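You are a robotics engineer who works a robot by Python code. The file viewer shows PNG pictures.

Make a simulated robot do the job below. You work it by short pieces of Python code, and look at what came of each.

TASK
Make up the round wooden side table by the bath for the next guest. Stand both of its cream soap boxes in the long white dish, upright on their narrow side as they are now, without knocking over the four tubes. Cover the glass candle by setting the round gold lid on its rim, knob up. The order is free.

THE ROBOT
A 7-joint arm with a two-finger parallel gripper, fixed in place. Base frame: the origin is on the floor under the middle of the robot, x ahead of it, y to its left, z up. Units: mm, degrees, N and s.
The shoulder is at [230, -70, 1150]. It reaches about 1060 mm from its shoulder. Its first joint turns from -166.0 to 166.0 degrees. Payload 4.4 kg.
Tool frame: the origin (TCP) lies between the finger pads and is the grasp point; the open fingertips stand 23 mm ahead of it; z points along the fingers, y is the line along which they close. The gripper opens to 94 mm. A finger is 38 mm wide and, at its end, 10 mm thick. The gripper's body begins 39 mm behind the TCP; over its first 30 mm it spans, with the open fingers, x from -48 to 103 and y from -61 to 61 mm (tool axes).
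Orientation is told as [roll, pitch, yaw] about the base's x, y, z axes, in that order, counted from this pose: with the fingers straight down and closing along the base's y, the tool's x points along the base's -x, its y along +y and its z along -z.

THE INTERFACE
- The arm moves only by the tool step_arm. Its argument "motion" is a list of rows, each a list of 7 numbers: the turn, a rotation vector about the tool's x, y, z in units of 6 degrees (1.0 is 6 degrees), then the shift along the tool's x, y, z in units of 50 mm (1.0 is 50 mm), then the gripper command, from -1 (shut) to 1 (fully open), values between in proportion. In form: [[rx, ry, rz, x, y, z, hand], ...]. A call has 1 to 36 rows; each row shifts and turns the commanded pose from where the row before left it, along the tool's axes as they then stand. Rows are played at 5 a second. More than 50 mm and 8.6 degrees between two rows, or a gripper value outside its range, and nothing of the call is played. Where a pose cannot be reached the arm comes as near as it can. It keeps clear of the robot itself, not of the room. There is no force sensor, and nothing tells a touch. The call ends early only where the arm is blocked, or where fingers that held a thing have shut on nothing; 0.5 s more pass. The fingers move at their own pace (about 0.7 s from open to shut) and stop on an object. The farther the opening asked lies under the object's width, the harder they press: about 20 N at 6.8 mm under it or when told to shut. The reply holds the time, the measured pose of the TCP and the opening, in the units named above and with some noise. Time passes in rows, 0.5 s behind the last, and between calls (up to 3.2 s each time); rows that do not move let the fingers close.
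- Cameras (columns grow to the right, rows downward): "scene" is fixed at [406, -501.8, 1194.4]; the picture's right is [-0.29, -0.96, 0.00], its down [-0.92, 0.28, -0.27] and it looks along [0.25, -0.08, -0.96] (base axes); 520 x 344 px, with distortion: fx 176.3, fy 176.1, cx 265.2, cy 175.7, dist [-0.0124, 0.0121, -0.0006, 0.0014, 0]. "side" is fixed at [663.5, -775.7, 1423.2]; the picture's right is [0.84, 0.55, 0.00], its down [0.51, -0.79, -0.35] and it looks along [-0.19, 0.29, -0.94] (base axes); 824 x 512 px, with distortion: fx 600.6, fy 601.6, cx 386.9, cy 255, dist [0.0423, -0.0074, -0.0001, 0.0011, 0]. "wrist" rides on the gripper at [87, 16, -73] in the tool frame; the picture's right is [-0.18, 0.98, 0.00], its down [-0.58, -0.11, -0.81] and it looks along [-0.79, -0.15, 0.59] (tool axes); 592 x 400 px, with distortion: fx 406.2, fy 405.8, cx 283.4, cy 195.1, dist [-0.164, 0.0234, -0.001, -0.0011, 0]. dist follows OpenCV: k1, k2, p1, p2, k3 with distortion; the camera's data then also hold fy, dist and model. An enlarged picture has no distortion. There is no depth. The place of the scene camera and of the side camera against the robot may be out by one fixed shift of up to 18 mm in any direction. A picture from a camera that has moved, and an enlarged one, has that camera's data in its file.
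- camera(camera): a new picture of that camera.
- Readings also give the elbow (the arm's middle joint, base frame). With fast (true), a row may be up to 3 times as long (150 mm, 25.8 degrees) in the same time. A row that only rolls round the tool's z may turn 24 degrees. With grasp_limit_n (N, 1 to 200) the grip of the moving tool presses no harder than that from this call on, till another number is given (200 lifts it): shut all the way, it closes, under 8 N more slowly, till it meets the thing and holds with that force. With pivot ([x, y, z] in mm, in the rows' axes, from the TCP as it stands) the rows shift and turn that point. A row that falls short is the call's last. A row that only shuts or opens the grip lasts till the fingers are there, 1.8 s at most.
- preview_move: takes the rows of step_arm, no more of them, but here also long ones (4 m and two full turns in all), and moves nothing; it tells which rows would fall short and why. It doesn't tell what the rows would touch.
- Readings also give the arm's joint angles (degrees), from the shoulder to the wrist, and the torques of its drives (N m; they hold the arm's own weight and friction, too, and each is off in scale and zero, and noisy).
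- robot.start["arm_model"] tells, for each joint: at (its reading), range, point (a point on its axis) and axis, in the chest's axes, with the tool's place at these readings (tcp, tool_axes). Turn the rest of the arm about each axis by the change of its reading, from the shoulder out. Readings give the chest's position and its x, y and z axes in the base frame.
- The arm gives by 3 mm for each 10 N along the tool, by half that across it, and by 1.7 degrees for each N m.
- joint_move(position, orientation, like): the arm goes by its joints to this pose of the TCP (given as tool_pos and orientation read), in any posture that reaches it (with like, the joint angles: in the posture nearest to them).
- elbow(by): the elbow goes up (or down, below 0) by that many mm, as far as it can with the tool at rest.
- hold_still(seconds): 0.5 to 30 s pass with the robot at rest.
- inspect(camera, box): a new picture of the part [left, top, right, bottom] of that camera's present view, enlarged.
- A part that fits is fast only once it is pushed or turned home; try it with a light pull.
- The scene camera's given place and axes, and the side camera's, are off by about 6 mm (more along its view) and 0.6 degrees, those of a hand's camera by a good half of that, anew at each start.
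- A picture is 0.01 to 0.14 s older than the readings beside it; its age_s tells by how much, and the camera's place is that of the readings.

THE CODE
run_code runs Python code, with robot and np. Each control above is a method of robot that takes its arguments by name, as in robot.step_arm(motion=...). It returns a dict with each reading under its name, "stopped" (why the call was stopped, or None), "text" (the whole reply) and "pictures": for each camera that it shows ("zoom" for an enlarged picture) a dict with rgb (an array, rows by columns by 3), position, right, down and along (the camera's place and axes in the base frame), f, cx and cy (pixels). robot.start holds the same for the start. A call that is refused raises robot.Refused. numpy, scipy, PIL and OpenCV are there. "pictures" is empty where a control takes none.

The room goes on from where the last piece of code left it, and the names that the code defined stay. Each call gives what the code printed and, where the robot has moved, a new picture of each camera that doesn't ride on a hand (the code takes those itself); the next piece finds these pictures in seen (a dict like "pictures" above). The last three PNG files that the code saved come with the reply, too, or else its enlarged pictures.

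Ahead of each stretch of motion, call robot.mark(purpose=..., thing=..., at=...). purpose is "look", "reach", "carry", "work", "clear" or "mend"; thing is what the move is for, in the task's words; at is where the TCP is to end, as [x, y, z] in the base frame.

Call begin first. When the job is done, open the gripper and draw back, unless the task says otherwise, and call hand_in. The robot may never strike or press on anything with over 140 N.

Request:
begin()

```text
The code runs in /workdir/runs/start0.
time_s: 0.0
tool_pos: [197.6, -561.4, 814.0]
orientation: [0.1, 0.0, 0.1]
opening: 93.9
joint angles: [103.3, 53.8, 10.9, 119.7, -51.4, 11.2, -45.9]
joint torques: [0.79, -20.41, 2.46, -3.28, -0.14, -0.35, 0.16]
elbow: [146.6, -465.0, 1393.8]
chest position: [231.3, -2.0, 1148.9]
chest axes: [[1.0, 0.0002, -0.0007], [-0.0002, 1.0, 0.0013], [0.0007, -0.0013, 1.0]]
at 0 s; pictures: scene, side
```

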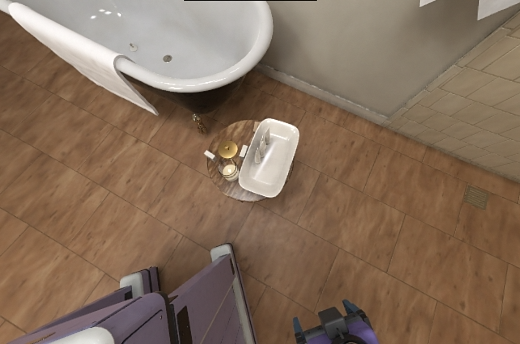

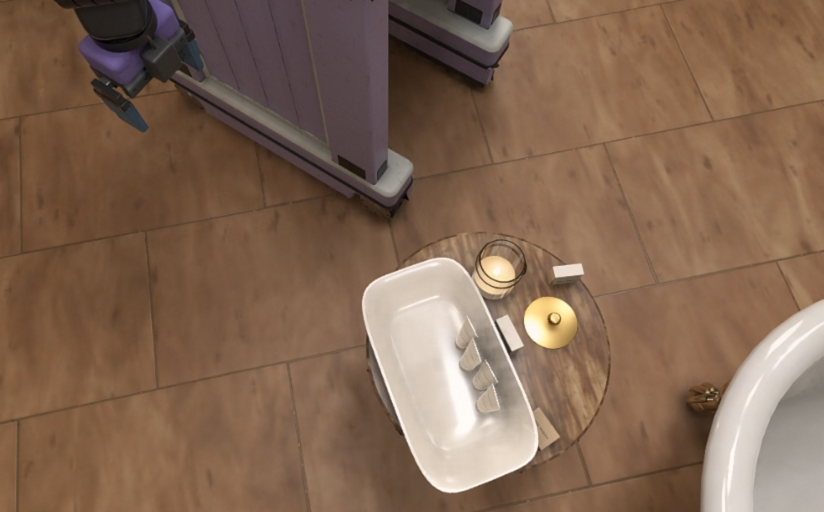

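```python
import json
print({k:v for k,v in robot.start.items() if k not in('pictures',)})
for k,v in robot.start['pictures'].items():
    print(k,{a:b for a,b in v.items() if a!='rgb'})
z1=robot.inspect(camera='side',box=[350,215,630,505])
z2=robot.inspect(camera='scene',box=[195,105,310,210])
z3=robot.inspect(camera='side',box=[450,230,600,370])
for z in (z1,z2,z3):
    print(z['text'])
    p=z['pictures']['zoom'];print(p['rgb'].shape,{a:b for a,b in p.items() if a!='rgb'})
```

```text
{'stopped': None, 'text': 'time_s: 0.0\ntool_pos: [197.6, -561.4, 814.0]\norientation: [0.1, 0.0, 0.1]\nopening: 93.9\njoint angles: [103.3, 53.8, 10.9, 119.7, -51.4, 11.2, -45.9]\njoint torques: [0.79, -20.41, 2.46, -3.28, -0.14, -0.35, 0.16]\nelbow: [146.6, -465.0, 1393.8]\nchest position: [231.3, -2.0, 1148.9]\nchest axes: [[1.0, 0.0002, -0.0007], [-0.0002, 1.0, 0.0013], [0.0007, -0.0013, 1.0]]', 'time_s': 0.0, 'tool_pos': [197.6, -561.4, 814.0], 'orientation': [0.1, 0.0, 0.1], 'opening': 93.9, 'joint angles': [103.3, 53.8, 10.9, 119.7, -51.4, 11.2, -45.9], 'joint torques': [0.79, -20.41, 2.46, -3.28, -0.14, -0.35, 0.16], 'elbow': [146.6, -465.0, 1393.8], 'chest position': [231.3, -2.0, 1148.9], 'chest axes': [[1.0, 0.0002, -0.0007], [-0.0002, 1.0, 0.0013], [0.0007, -0.0013, 1.0]], 'arm_model': {'at': [103.26, 53.76, 10.9, 119.66, -51.41, 11.25, -45.91], 'range': [[-164.0, 164.0], [-84.0, 118.0], [-147.0, 147.0], [2.0, 147.0], [-164.0, 164.0], [-115.0, 115.0], [-172.0, 172.0]], 'point': [[-0.7, -68.7, -159.5], [-0.8, -68.5, 0.5], [-26.7, -178.2, 83.4], [-85.1, -459.8, 243.6], [-72.7, -519.7, 119.0], [-34.3, -559.5, -156.8], [-34.3, -559.6, -226.8]], 'axis': [[0.0007, -0.0013, -1.0], [0.9734, -0.2293, 0.001], [-0.1853, -0.7843, 0.5921], [0.9813, -0.1162, 0.1533], [0.1364, -0.1416, -0.9805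], [0.7181, 0.696, -0.0006], [0.0007, -0.0015, -1.0]], 'slides': [False, False, False, False, False, False, False], 'tcp': [-34.2, -559.8, -333.8], 'tool_axes': [[-1.0, -0.0002, -0.0007], [-0.0002, 1.0, -0.0015], [0.0007, -0.0015, -1.0]]}}
scene {'position': array([ 406. , -501.8, 1194.4]), 'right': array([-0.2917, -0.9565,  0.    ]), 'down': array([-0.9223,  0.2812, -0.2652]), 'along': array([ 0.2537, -0.0773, -0.9642]), 'f': 176.3, 'cx': 265.2, 'cy': 175.7, 'fy': 176.1, 'dist': array([-0.0124,  0.0121, -0.0006,  0.0014,  0.    ]), 'model': 'radial', 'age_s': 0.03}
wrist {'position': array([ 110.4, -545.1,  885.4]), 'right': array([1.851e-01, 9.827e-01, 4.000e-04]), 'down': array([ 0.582 , -0.11  ,  0.8058]), 'along': array([ 0.7918, -0.1489, -0.5923]), 'f': 406.2, 'cx': 283.4, 'cy': 195.1, 'fy': 405.8, 'dist': array([-0.164 ,  0.0234, -0.001 , -0.0011,  0.    ]), 'model': 'radial', 'age_s': 0.043}
side {'position': array([ 663.5, -775.7, 1423.2]), 'right': array([0.8384, 0.5451, 0.    ]), 'down': array([ 0.5116, -0.7869, -0.3452]), 'along': array([-0.1882,  0.2894, -0.9385]), 'f': 600.6, 'cx': 386.9, 'cy': 255.0, 'fy': 601.6, 'dist': array([ 0.0423, -0.0074, -0.0001,  0.0011,  0.    ]), 'model': 'radial', 'age_s': 0.053}
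1.78 times; it has an f, cx and cy of its own
(511, 824, 3) {'position': array([ 663.5, -775.7, 1423.2]), 'right': array([0.8384, 0.5451, 0.    ]), 'down': array([ 0.5116, -0.7869, -0.3452]), 'along': array([-0.1882,  0.2894, -0.9385]), 'f': 1066.2, 'cx': 230.6, 'cy': 70.8, 'age_s': 0.053}
3.28 times; it has an f, cx and cy of its own
(347, 520, 3) {'position': array([ 406. , -501.8, 1194.4]), 'right': array([-0.2917, -0.9565,  0.    ]), 'down': array([-0.9223,  0.2812, -0.2652]), 'along': array([ 0.2537, -0.0773, -0.9642]), 'f': 579.1, 'cx': 302.2, 'cy': 233.3, 'age_s': 0.03}
3.66 times; it has an f, cx and cy of its own
(511, 824, 3) {'position': array([ 663.5, -775.7, 1423.2]), 'right': array([0.8384, 0.5451, 0.    ]), 'down': array([ 0.5116, -0.7869, -0.3452]), 'along': array([-0.1882,  0.2894, -0.9385]), 'f': 2199.2, 'cx': -90.9, 'cy': 91.3, 'age_s': 0.053}
at 0 s; pictures: 002_zoom.png, 003_zoom.png, 004_zoom.png
```

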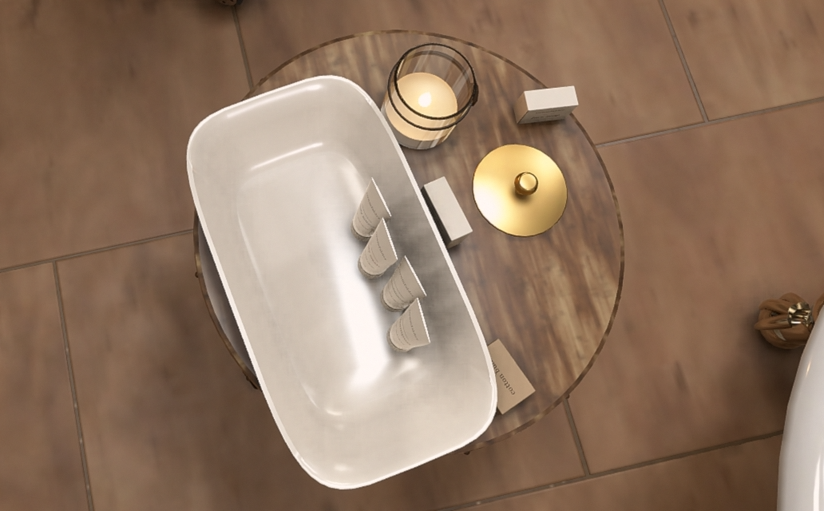

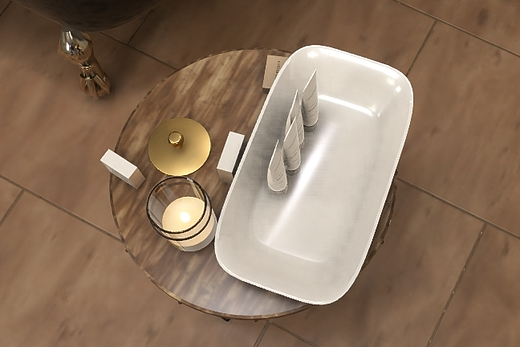

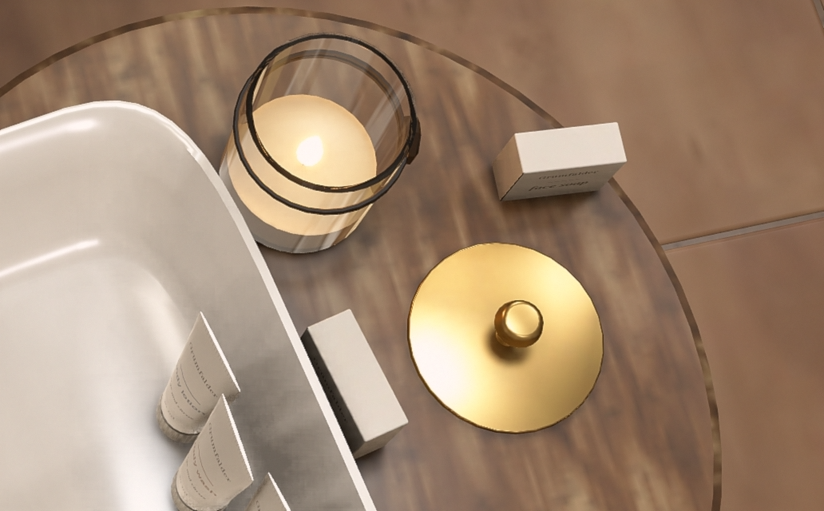

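```python
from PIL import Image, ImageDraw
import cv2
def zoom(cam,box):
    return robot.inspect(camera=cam,box=box)['pictures']['zoom']
def save(p,name,s=1):
    im=Image.fromarray(np.asarray(p['rgb']).astype('uint8'))
    if s!=1: im=im.resize((int(im.width*s),int(im.height*s)),Image.LANCZOS)
    im.save(name)
A=zoom('scene',[198,132,258,186])
B=zoom('side',[485,255,595,360])
C=zoom('side',[455,230,555,315])
for p in (A,B,C): print(p['rgb'].shape,p['f'],p['cx'],p['cy'])
save(A,'A.png',2);save(B,'B.png',1.5);save(C,'C.png',1.5)
```

```text
(347, 520, 3) 1127.0 498.6 280.1
(511, 824, 3) 2936.5 -332.8 -0.1
(511, 824, 3) 3619.4 -297.4 150.3
at 0 s; pictures: A.png, B.png, C.png
```

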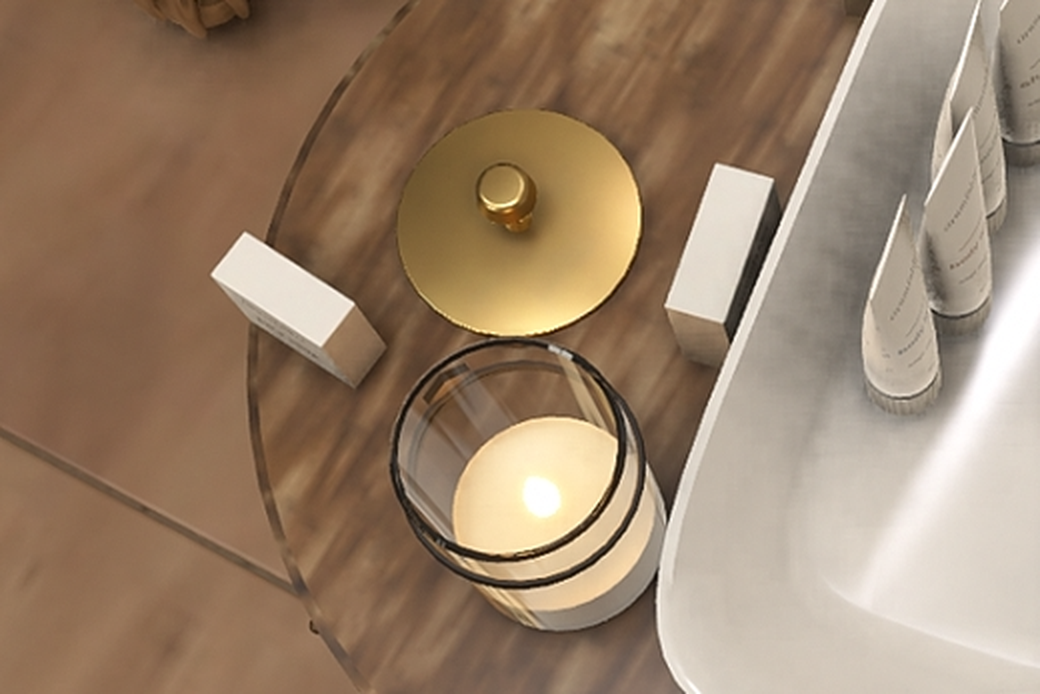

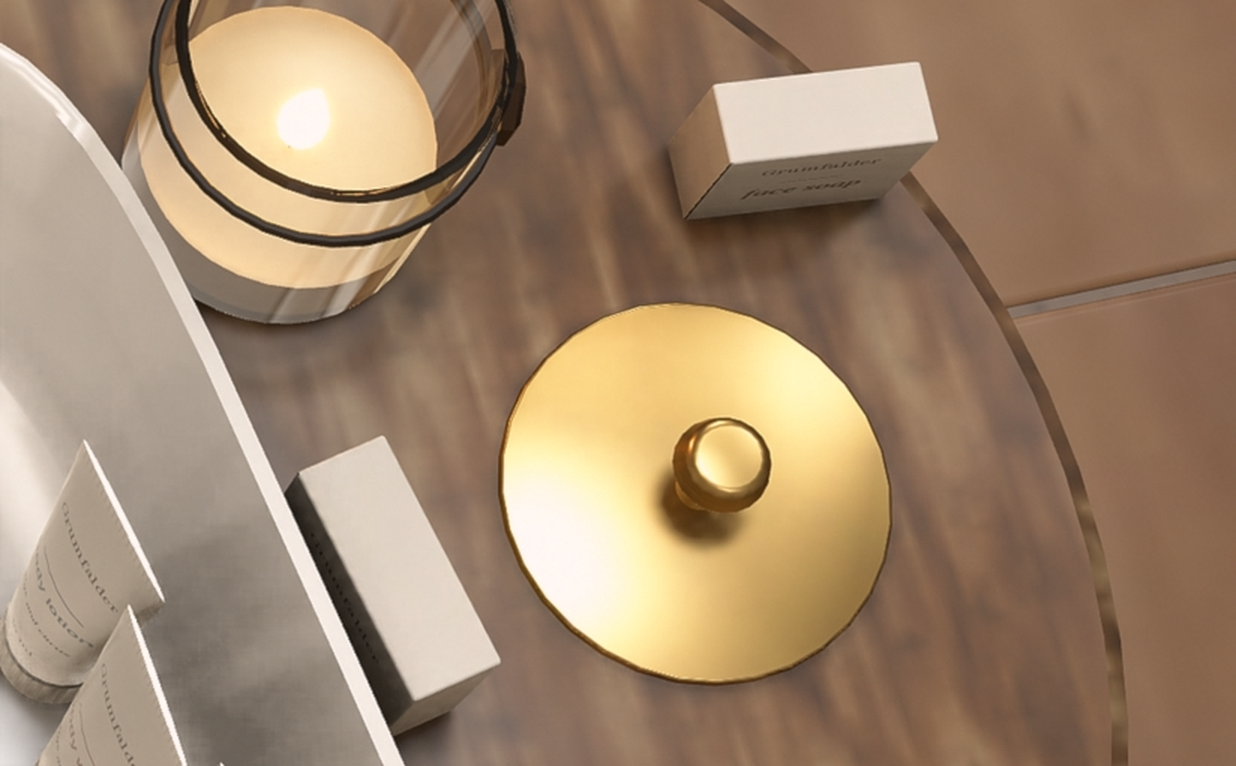

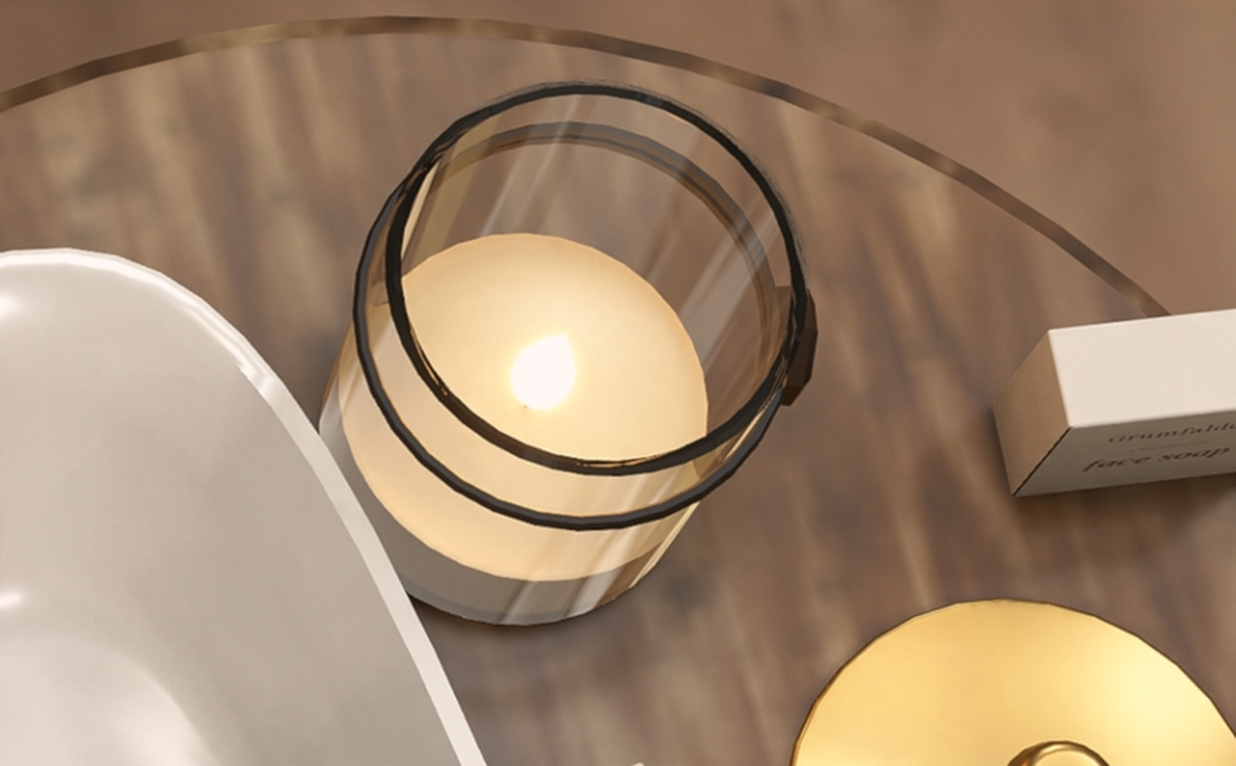

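```python
def ray(p,u,v,s=1):
    u=(u+0.5)/s-0.5; v=(v+0.5)/s-0.5
    if 'dist' in p and p.get('dist') is not None:
        K=np.array([[p['f'],0,p['cx']],[0,p.get('fy',p['f']),p['cy']],[0,0,1.]])
        x,y=cv2.undistortPointsIter(np.array([[[u,v]]],float),K,np.array(p['dist'],float),None,None,(3,100,1e-9))[0,0]
    else:
        x=(u-p['cx'])/p['f'];y=(v-p['cy'])/p['f']
    d=x*np.array(p['right'])+y*np.array(p['down'])+np.array(p['along'])
    return np.array(p['position'],float),d/np.linalg.norm(d)
def tri(*rays):
    M=np.zeros((3,3));b=np.zeros(3)
    for o,d in rays:
        P=np.eye(3)-np.outer(d,d);M+=P;b+=P@o
    x=np.linalg.solve(M,b)
    return x,[float(np.linalg.norm(np.cross(x-o,d))) for o,d in rays]
def onz(r,z):
    o,d=r;return o+d*(z-o[2])/d[2]
def proj(p,X,s=1):
    X=np.atleast_2d(X)-np.array(p['position'])
    x=X@np.array(p['right']);y=X@np.array(p['down']);z=X@np.array(p['along'])
    x=x/z;y=y/z
    if 'dist' in p and p.get('dist') is not None:
        k1,k2,p1,p2,k3=p['dist'];r2=x*x+y*y;k=1+k1*r2+k2*r2**2+k3*r2**3
        x,y=x*k+2*p1*x*y+p2*(r2+2*x*x),y*k+p1*(r2+2*y*y)+2*p2*x*y
    return (np.stack([p['f']*x+p['cx'],p.get('fy',p['f'])*y+p['cy']],1)+0.5)*s-0.5
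np.set_printoptions(precision=1,suppress=True)
pairs={'s1a':((246,232),(937,140)),'s1b':((211,274),(918,62)),'s1c':((321,346),(715,84)),'s1d':((356,304),(730,164)),
's1d_bot':((386,347),(686,219)),'s1c_bot':((355,388),(668,146)),
's2a':((716,163),(500,661)),'s2b':((774,178),(414,704)),'s2c':((724,322),(299,474)),'s2d':((665,306),(383,436)),
'knobtop':((501,186),(727,456)),'lidc':((520,222),(695,493)),'flame':((541,497),(303,120))}
T={}
for k,(a,b) in pairs.items():
    x,e=tri(ray(A,*a,2),ray(B,*b,1.5));T[k]=x;print(k,x,np.array(e))
print('rim',tri(ray(A,509,449,2),ray(C,597,278,1.5)))
D=zoom('scene',[235,113,305,203]);E=zoom('side',[358,252,548,497])
save(D,'D.png',2.5);save(E,'E.png',2)
W0=robot.camera(camera='wrist')['pictures']['wrist'];save(W0,'W0.png',2)
```

```text
s1a [ 759.8 -355.4  520.2] [0.2 0.2]
s1b [ 748.3 -341.9  521. ] [0.1 0.1]
s1c [ 713.7 -370.5  521.3] [0.1 0.1]
s1d [ 725.  -384.2  519.7] [0.1 0.1]
s1d_bot [ 725.6 -383.6  479.9] [0.3 0.3]
s1c_bot [ 714.2 -370.5  480. ] [0.4 0.4]
s2a [ 735.3 -507.8  526.2] [0.8 0.8]
s2b [ 725.1 -524.6  524.9] [1.2 1.2]
s2c [ 681.3 -496.   526.7] [0.9 0.9]
s2d [ 691.9 -479.5  527. ] [0.8 0.8]
knobtop [ 755.9 -438.   510.3] [0.8 0.8]
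lidc [ 756.9 -438.   479.4] [0.6 0.6]
flame [ 643.4 -426.2  522.8] [0.8 0.8]
rim (array([ 643.5, -425.9,  571.2]), [0.2014782157233997, 0.20147821572338775])
at 0 s; pictures: D.png, E.png, W0.png
```

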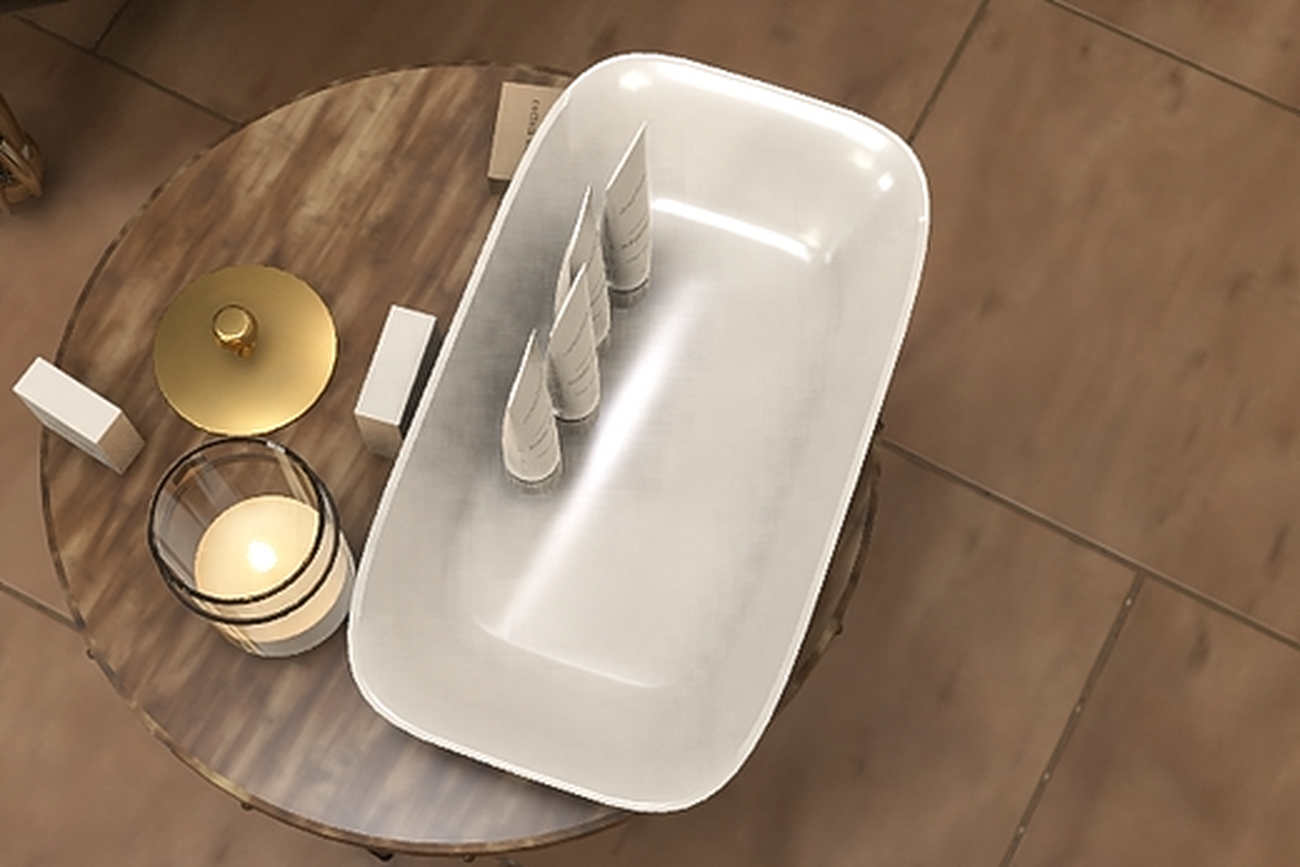

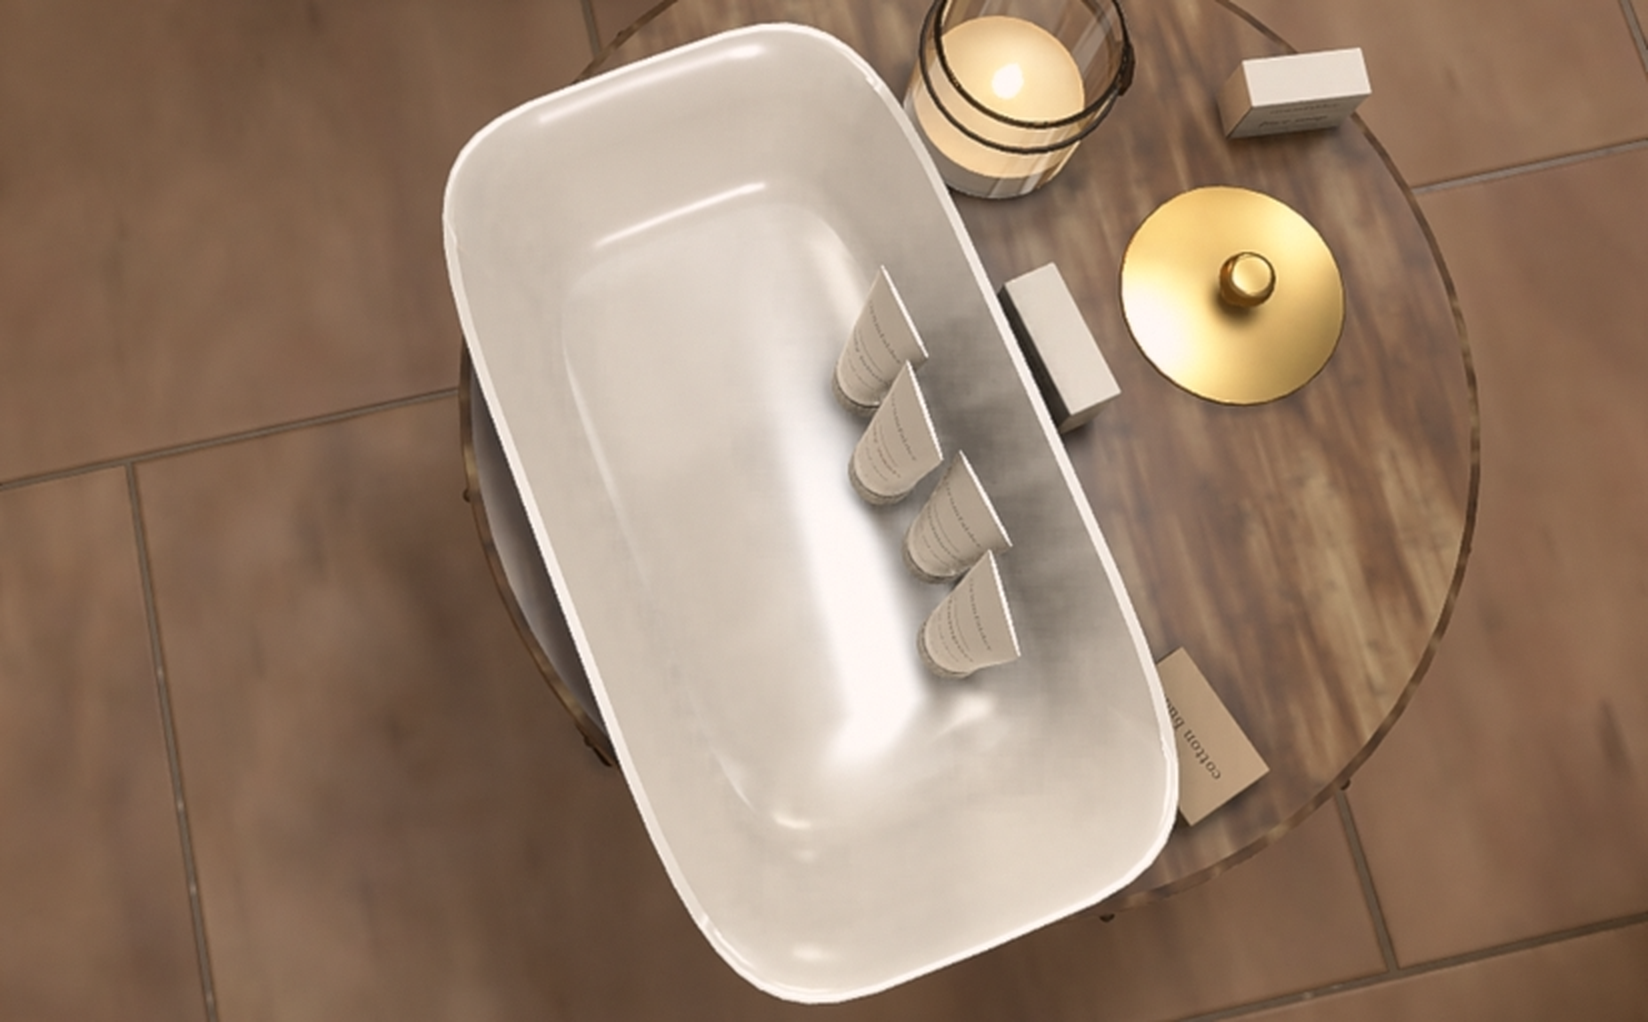

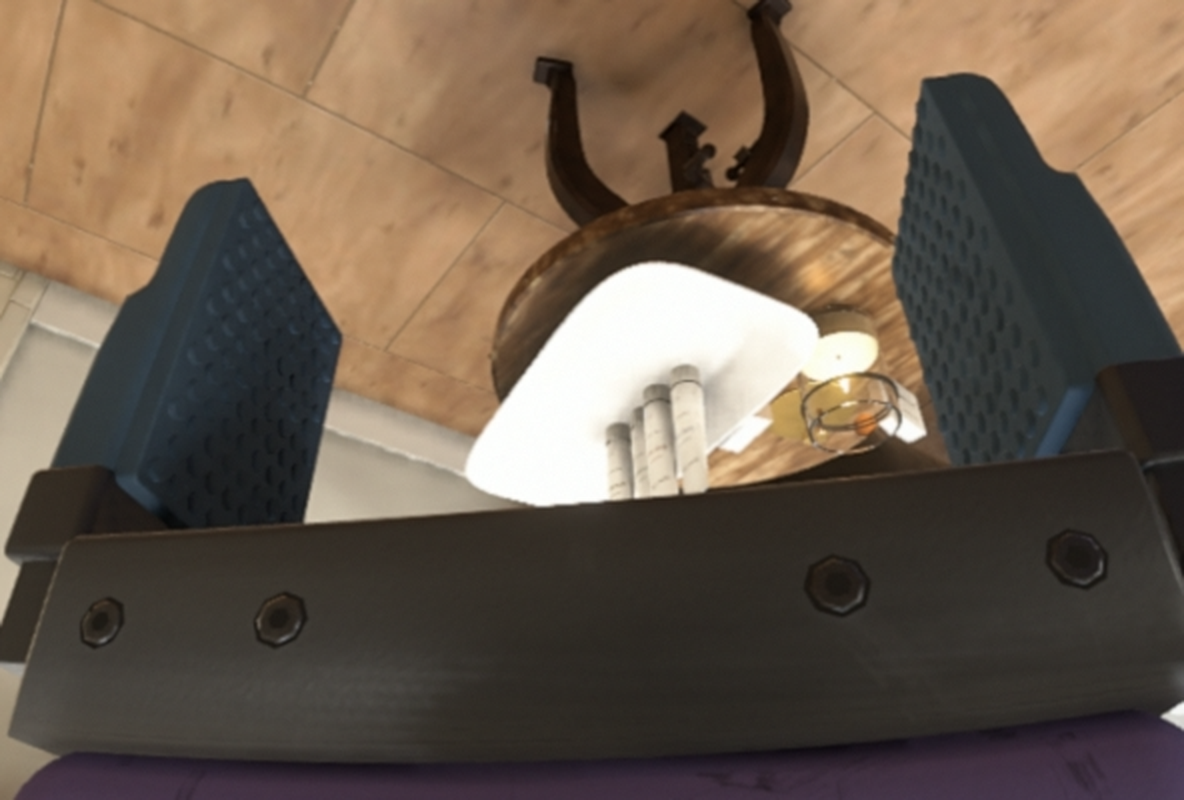

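```python
for k,(a,b) in {'t1far':((535,328),(927,356)),'t1near':((503,415),(882,267)),'t2far':((585,262),(942,459)),'t2near':((548,345),(909,362)),'t3far':((590,185),(1011,545)),'t4far':((646,121),(1019,655)),'t4near':((605,190),(990,551)),'cotton':((503,83),(1269,769)),'cotton2':((488,178),(1183,648))}.items():
    x,e=tri(ray(D,*a,2.5),ray(E,*b,2));T[k]=x;print(k,x,np.array(e))
def dishc(p,thr):
    im=np.asarray(p['rgb']).astype('uint8');hsv=cv2.cvtColor(im,cv2.COLOR_RGB2HSV)
    m=((hsv[...,1]<thr)&(hsv[...,2]>150)).astype('uint8')
    cs,_=cv2.findContours(m,cv2.RETR_EXTERNAL,cv2.CHAIN_APPROX_NONE)
    c=max(cs,key=cv2.contourArea);return c[:,0,:].astype(float)
cD=dishc(D,45);cE=dishc(E,45)
from scipy.spatial import cKDTree
rD=[ray(D,*q) for q in cD];rE=[ray(E,*q) for q in cE]
for z in range(500,580,5):
    a=np.array([onz(r,z) for r in rD]);b=np.array([onz(r,z) for r in rE])
    d=cKDTree(b).query(a)[0];print(z,np.median(d),np.mean(np.minimum(d,5)))
def ortho(p,z,x0=500,x1=900,y0=-800,y1=-300,s=2):
    # image: up=+x, left=+y
    xs=np.arange(x1,x0,-1/s);ys=np.arange(y1,y0,-1/s)
    X,Y=np.meshgrid(xs,ys,indexing='ij')
    uv=proj(p,np.stack([X.ravel(),Y.ravel(),np.full(X.size,z)],1)).astype('float32')
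    im=cv2.remap(np.asarray(p['rgb']).astype('uint8'),uv[:,0].reshape(X.shape),uv[:,1].reshape(X.shape),cv2.INTER_CUBIC)
    return im
def grid(im,x0=500,x1=900,y0=-800,y1=-300,s=2,st=50):
    im=Image.fromarray(im);d=ImageDraw.Draw(im)
    for x in range(int(np.ceil(x0/st)*st),int(x1),st):
        d.line([(0,(x1-x)*s),(im.width,(x1-x)*s)],fill=(0,255,255));d.text((2,(x1-x)*s+1),str(x),fill=(0,255,0))
    for y in range(int(np.ceil(y0/st)*st),int(y1),st):
        d.line([((y1-y)*s,0),((y1-y)*s,im.height)],fill=(0,255,255));d.text(((y1-y)*s+2,2),str(y),fill=(0,255,0))
    return im
W1=zoom('wrist',[225,85,475,260]);save(W1,'W1.png',2.5)
```

```text
t1far [ 670.2 -556.   607.8] [1.2 1.2]
t1near [ 642.8 -535.6  600.3] [1.7 1.7]
t2far [ 691.4 -582.1  606.4] [1.4 1.4]
t2near [ 666.  -559.1  599.6] [0.8 0.8]
t3far [ 723.7 -593.6  603.8] [1.1 1.1]
t4far [ 742.7 -622.5  605.8] [1.3 1.3]
t4near [ 719.2 -598.7  604.5] [1.6 1.6]
cotton [ 847.1 -587.3  491.5] [1.3 1.3]
cotton2 [ 801.8 -566.9  490.8] [1.1 1.1]
500 3.6104764768578033 3.5548416618222136
505 3.811358478635571 3.622544612884586
510 4.033286313873969 3.681995593372885
515 4.269283117539002 3.739942768753668
520 4.416551397534084 3.7710540124325123
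525 3.875342854033187 3.482808322689751
530 2.852916258519475 3.1200117152198845
535 2.9218927428856523 3.1711675492640303
540 3.6578247123866143 3.467896325756049
545 4.67697119744939 3.8404950202032206
550 6.030810034284422 4.115864700529642
555 7.101139175596275 4.20229527876444
560 7.648580481444576 4.251428634385145
565 8.137797862081511 4.283579646527687
570 8.656969388346978 4.31663869606947
575 9.15215687858167 4.344100610029371
at 0 s; pictures: W1.png
```

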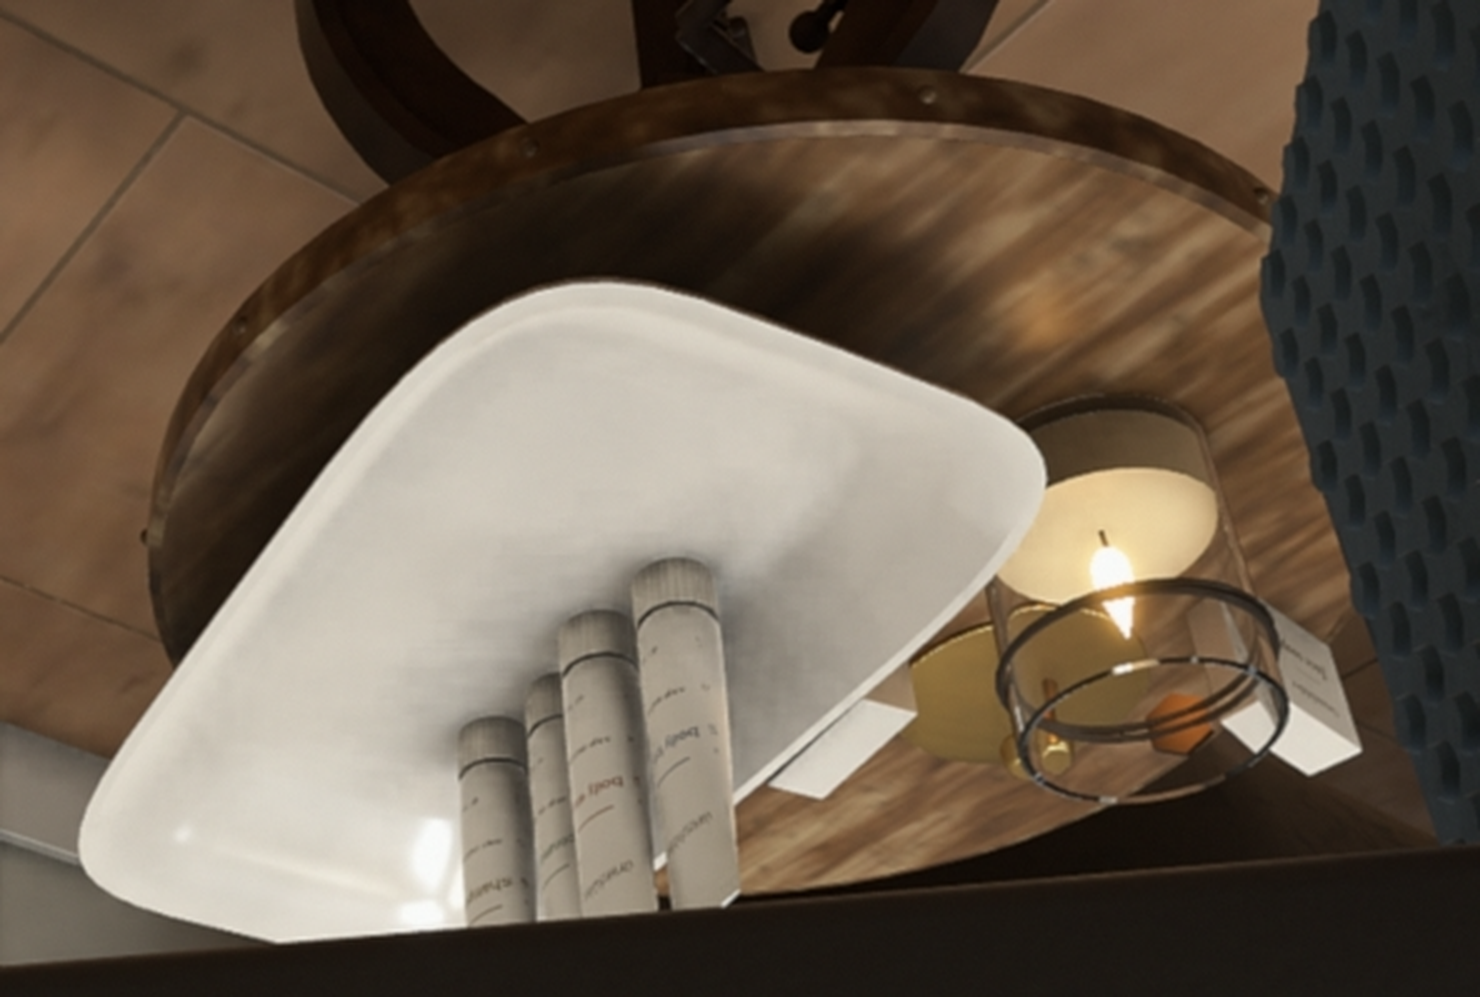

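```python
T['rim']=np.array([643.5,-425.9,571.2])
wp={'s1b':(1362,750),'s1a':(1310,776),'s2d':(916,713),'s2c':(864,699),'s2a':(821,799),'s2b':(770,785),'rim':(1153,730)}
for k,uv in wp.items():
    o,d=ray(W1,*uv,2.5);v=T[k]-o;print(k,proj(W1,T[k],2.5),uv,(o+d*(v@d))-T[k])
grid(ortho(E,532)).save('oE.png');grid(ortho(D,532)).save('oD.png')
print(W1['position'],W0['position'])
```

```text
s1b [[1364.7  805. ]] (1362, 750) [ -9.2   1.4 -14.6]
s1a [[1313.1  825.6]] (1310, 776) [ -8.3   1.1 -13.5]
s2d [[923.8 769.6]] (916, 713) [ -9.4  -0.3 -14.4]
s2c [[867.9 755.5]] (864, 699) [ -9.4   0.8 -14.1]
s2a [[830.2 848.7]] (821, 799) [ -8.3  -1.  -13.7]
s2b [[775.4 834.1]] (770, 785) [ -8.2   0.1 -13.3]
rim [[1156.8  792.8]] (1153, 730) [ -9.1   1.1 -14.2]
[ 110.4 -545.1  885.4] [ 110.4 -545.1  885.4]
at 0 s; pictures: oE.png, oD.png
```

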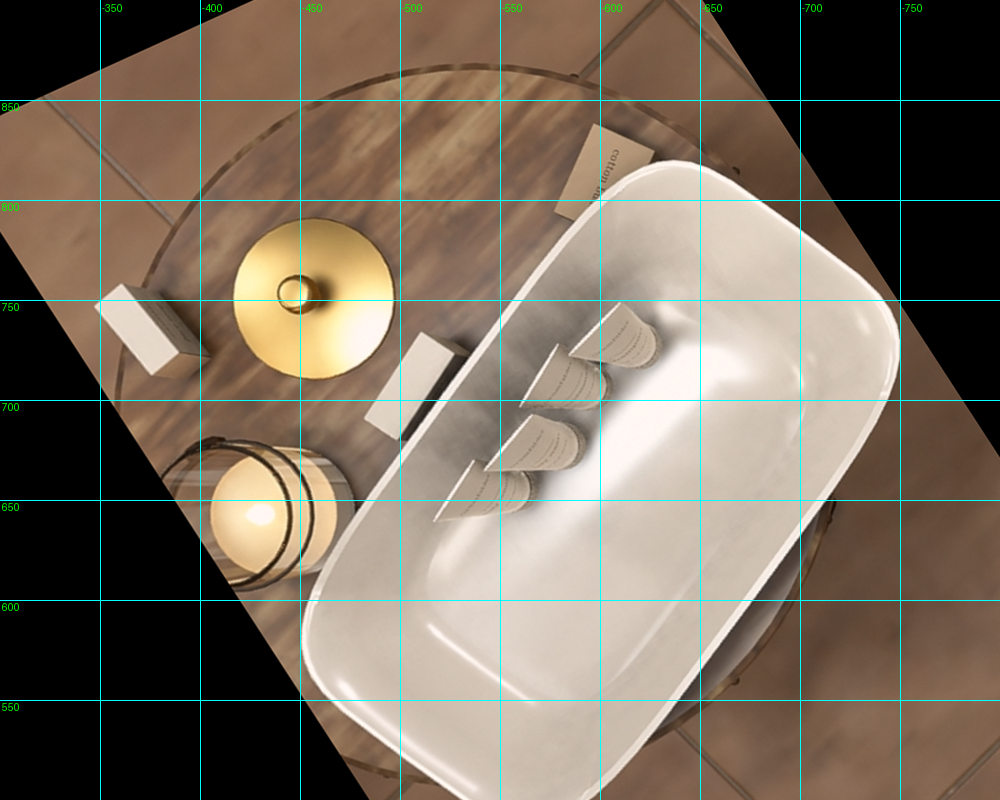

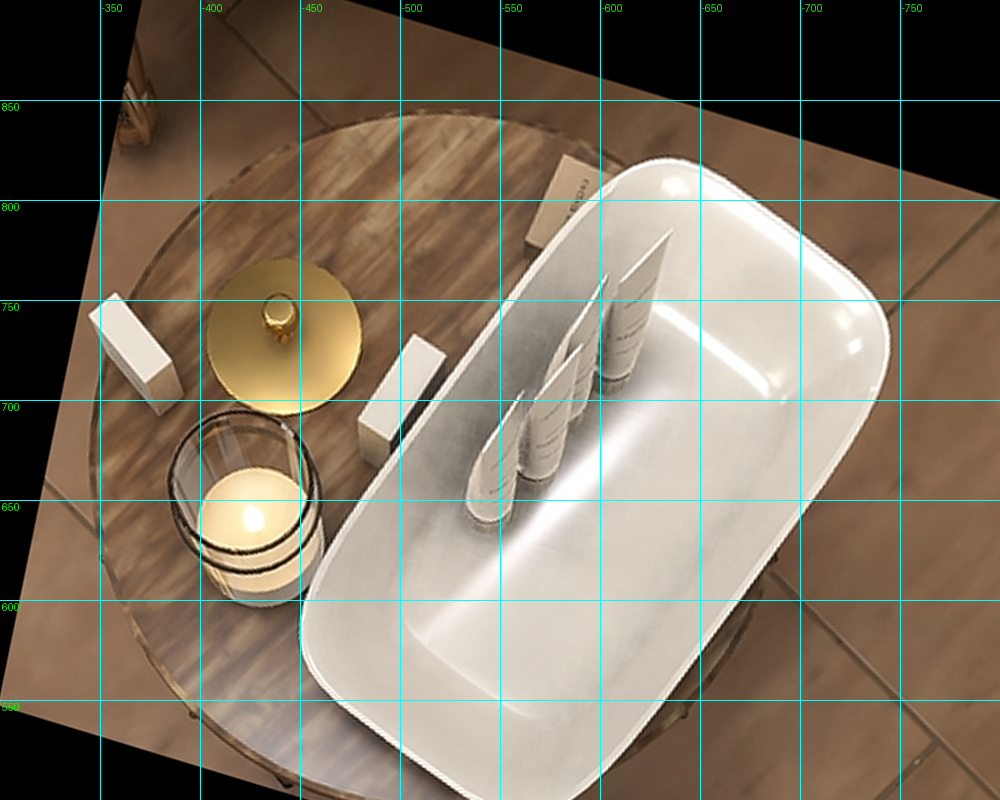

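```python
G1=zoom('side',[60,0,225,140]);G2=zoom('scene',[280,288,390,344])
save(G1,'G1.png',1.8);save(G2,'G2.png',2.5)
from scipy.spatial.transform import Rotation as Rot
R0=np.diag([-1.,1,-1])
def Rof(o): return Rot.from_euler('xyz',o,degrees=True).as_matrix()@R0
st=robot.camera(camera='wrist');print(st['text'])
Rt=Rof(robot.start['orientation']);pt=np.array(robot.start['tool_pos'])
print(Rt.T@(W0['position']-pt))
def fing(uv,y):
    o,d=ray(W0,*uv,2);o=np.array([87,16,-73.]);d=Rt.T@d
    return o+d*(y-o[1])/d[1]
for uv in [(248,180),(342,335),(303,520),(118,475)]: print(uv,fing(uv,-47))
for uv in [(922,80),(892,265),(950,462),(1068,390)]: print(uv,fing(uv,47))
def onzt(uv,z):
    o,d=ray(W0,*uv,2);o=np.array([87,16,-73.]);d=Rt.T@d
    return o+d*(z-o[2])/d[2]
for uv in [(68,540),(1130,452)]: print(onzt(uv,-39))
```

```text
taken
[ 87.2  16.6 -71.4]
(248, 180) [ 19.6 -47.   24.5]
(342, 335) [-17.9 -47.   24.2]
(303, 520) [-17.8 -47.  -14.5]
(118, 475) [ 23.2 -47.  -30.1]
(922, 80) [30.1 47.   8.6]
(892, 265) [-1.4 47.   9.2]
(950, 462) [ -3.4  47.  -23. ]
(1068, 390) [ 30.2  47.  -36.2]
[ 25.2 -48.9 -39. ]
[ 23.4  54.  -39. ]
at 0 s; pictures: G1.png, G2.png
```

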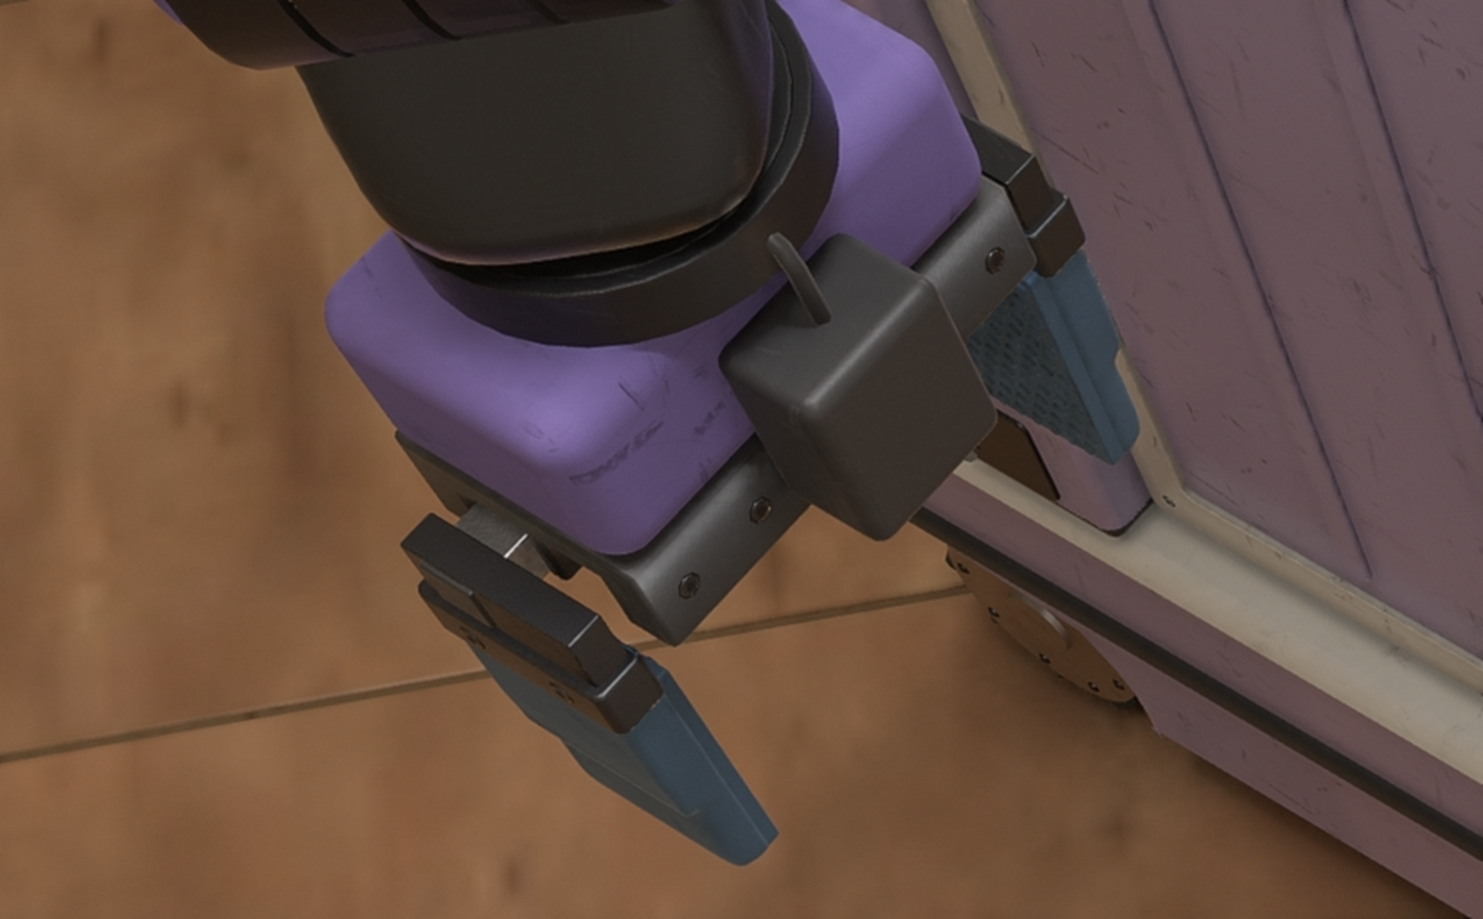

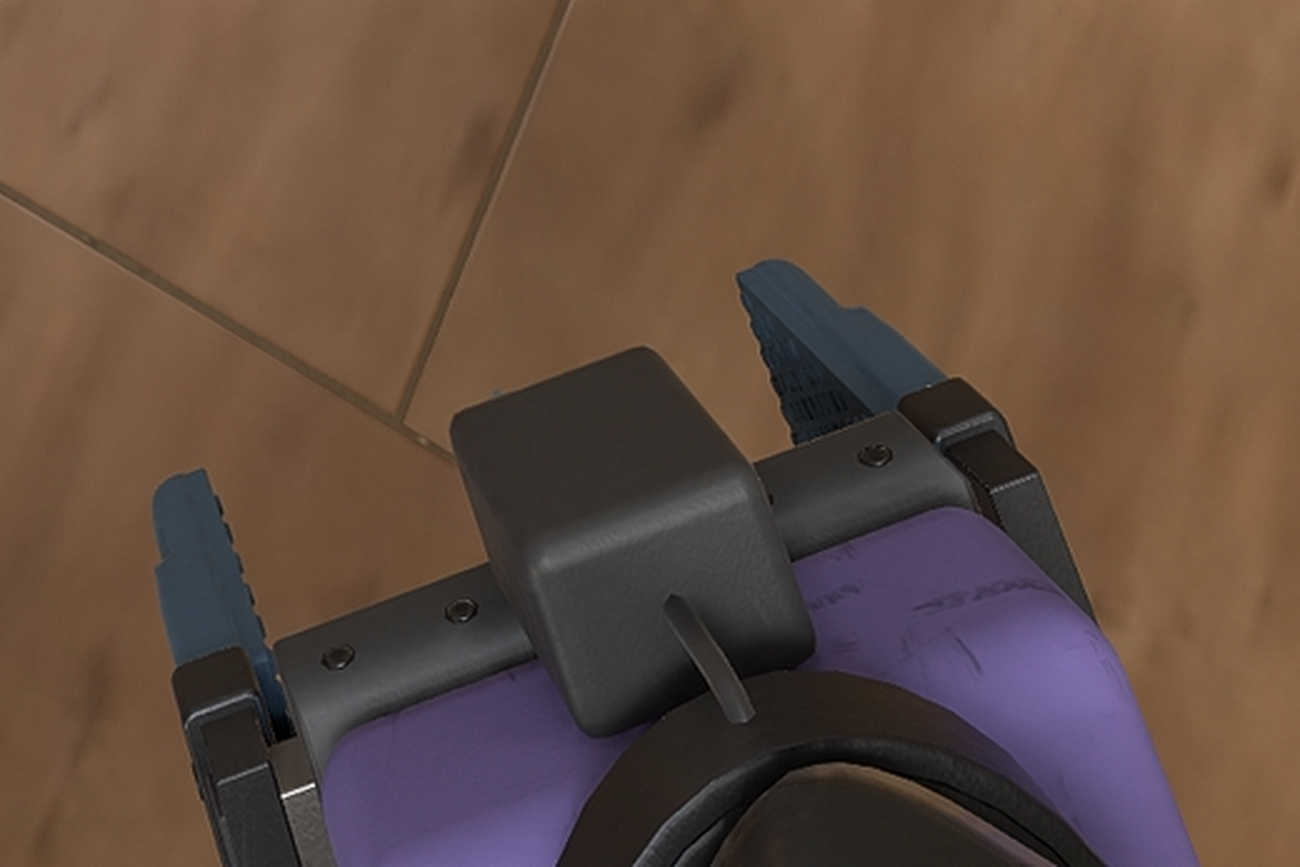

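```python
S_full=robot.start['pictures']['side']; 
scz=[zoom('scene',b) for b in ([100,90,330,245],[250,90,480,245],[60,170,290,325],[230,170,460,325])]
wz=[zoom('wrist',b) for b in ([0,0,296,200],[296,0,592,200],[150,0,446,200])]
ext=dict(x0=-200,x1=1400,y0=-1300,y1=500,s=0.6)
grid(ortho(S_full,0,**ext),st=200,**ext).save('o1.png')
grid(np.maximum.reduce([ortho(p,0,**ext) for p in scz]),st=200,**ext).save('o2.png')
grid(np.maximum.reduce([ortho(p,0,**ext) for p in wz]),st=200,**ext).save('o3.png')
```

```text
at 0 s; pictures: o1.png, o2.png, o3.png
```

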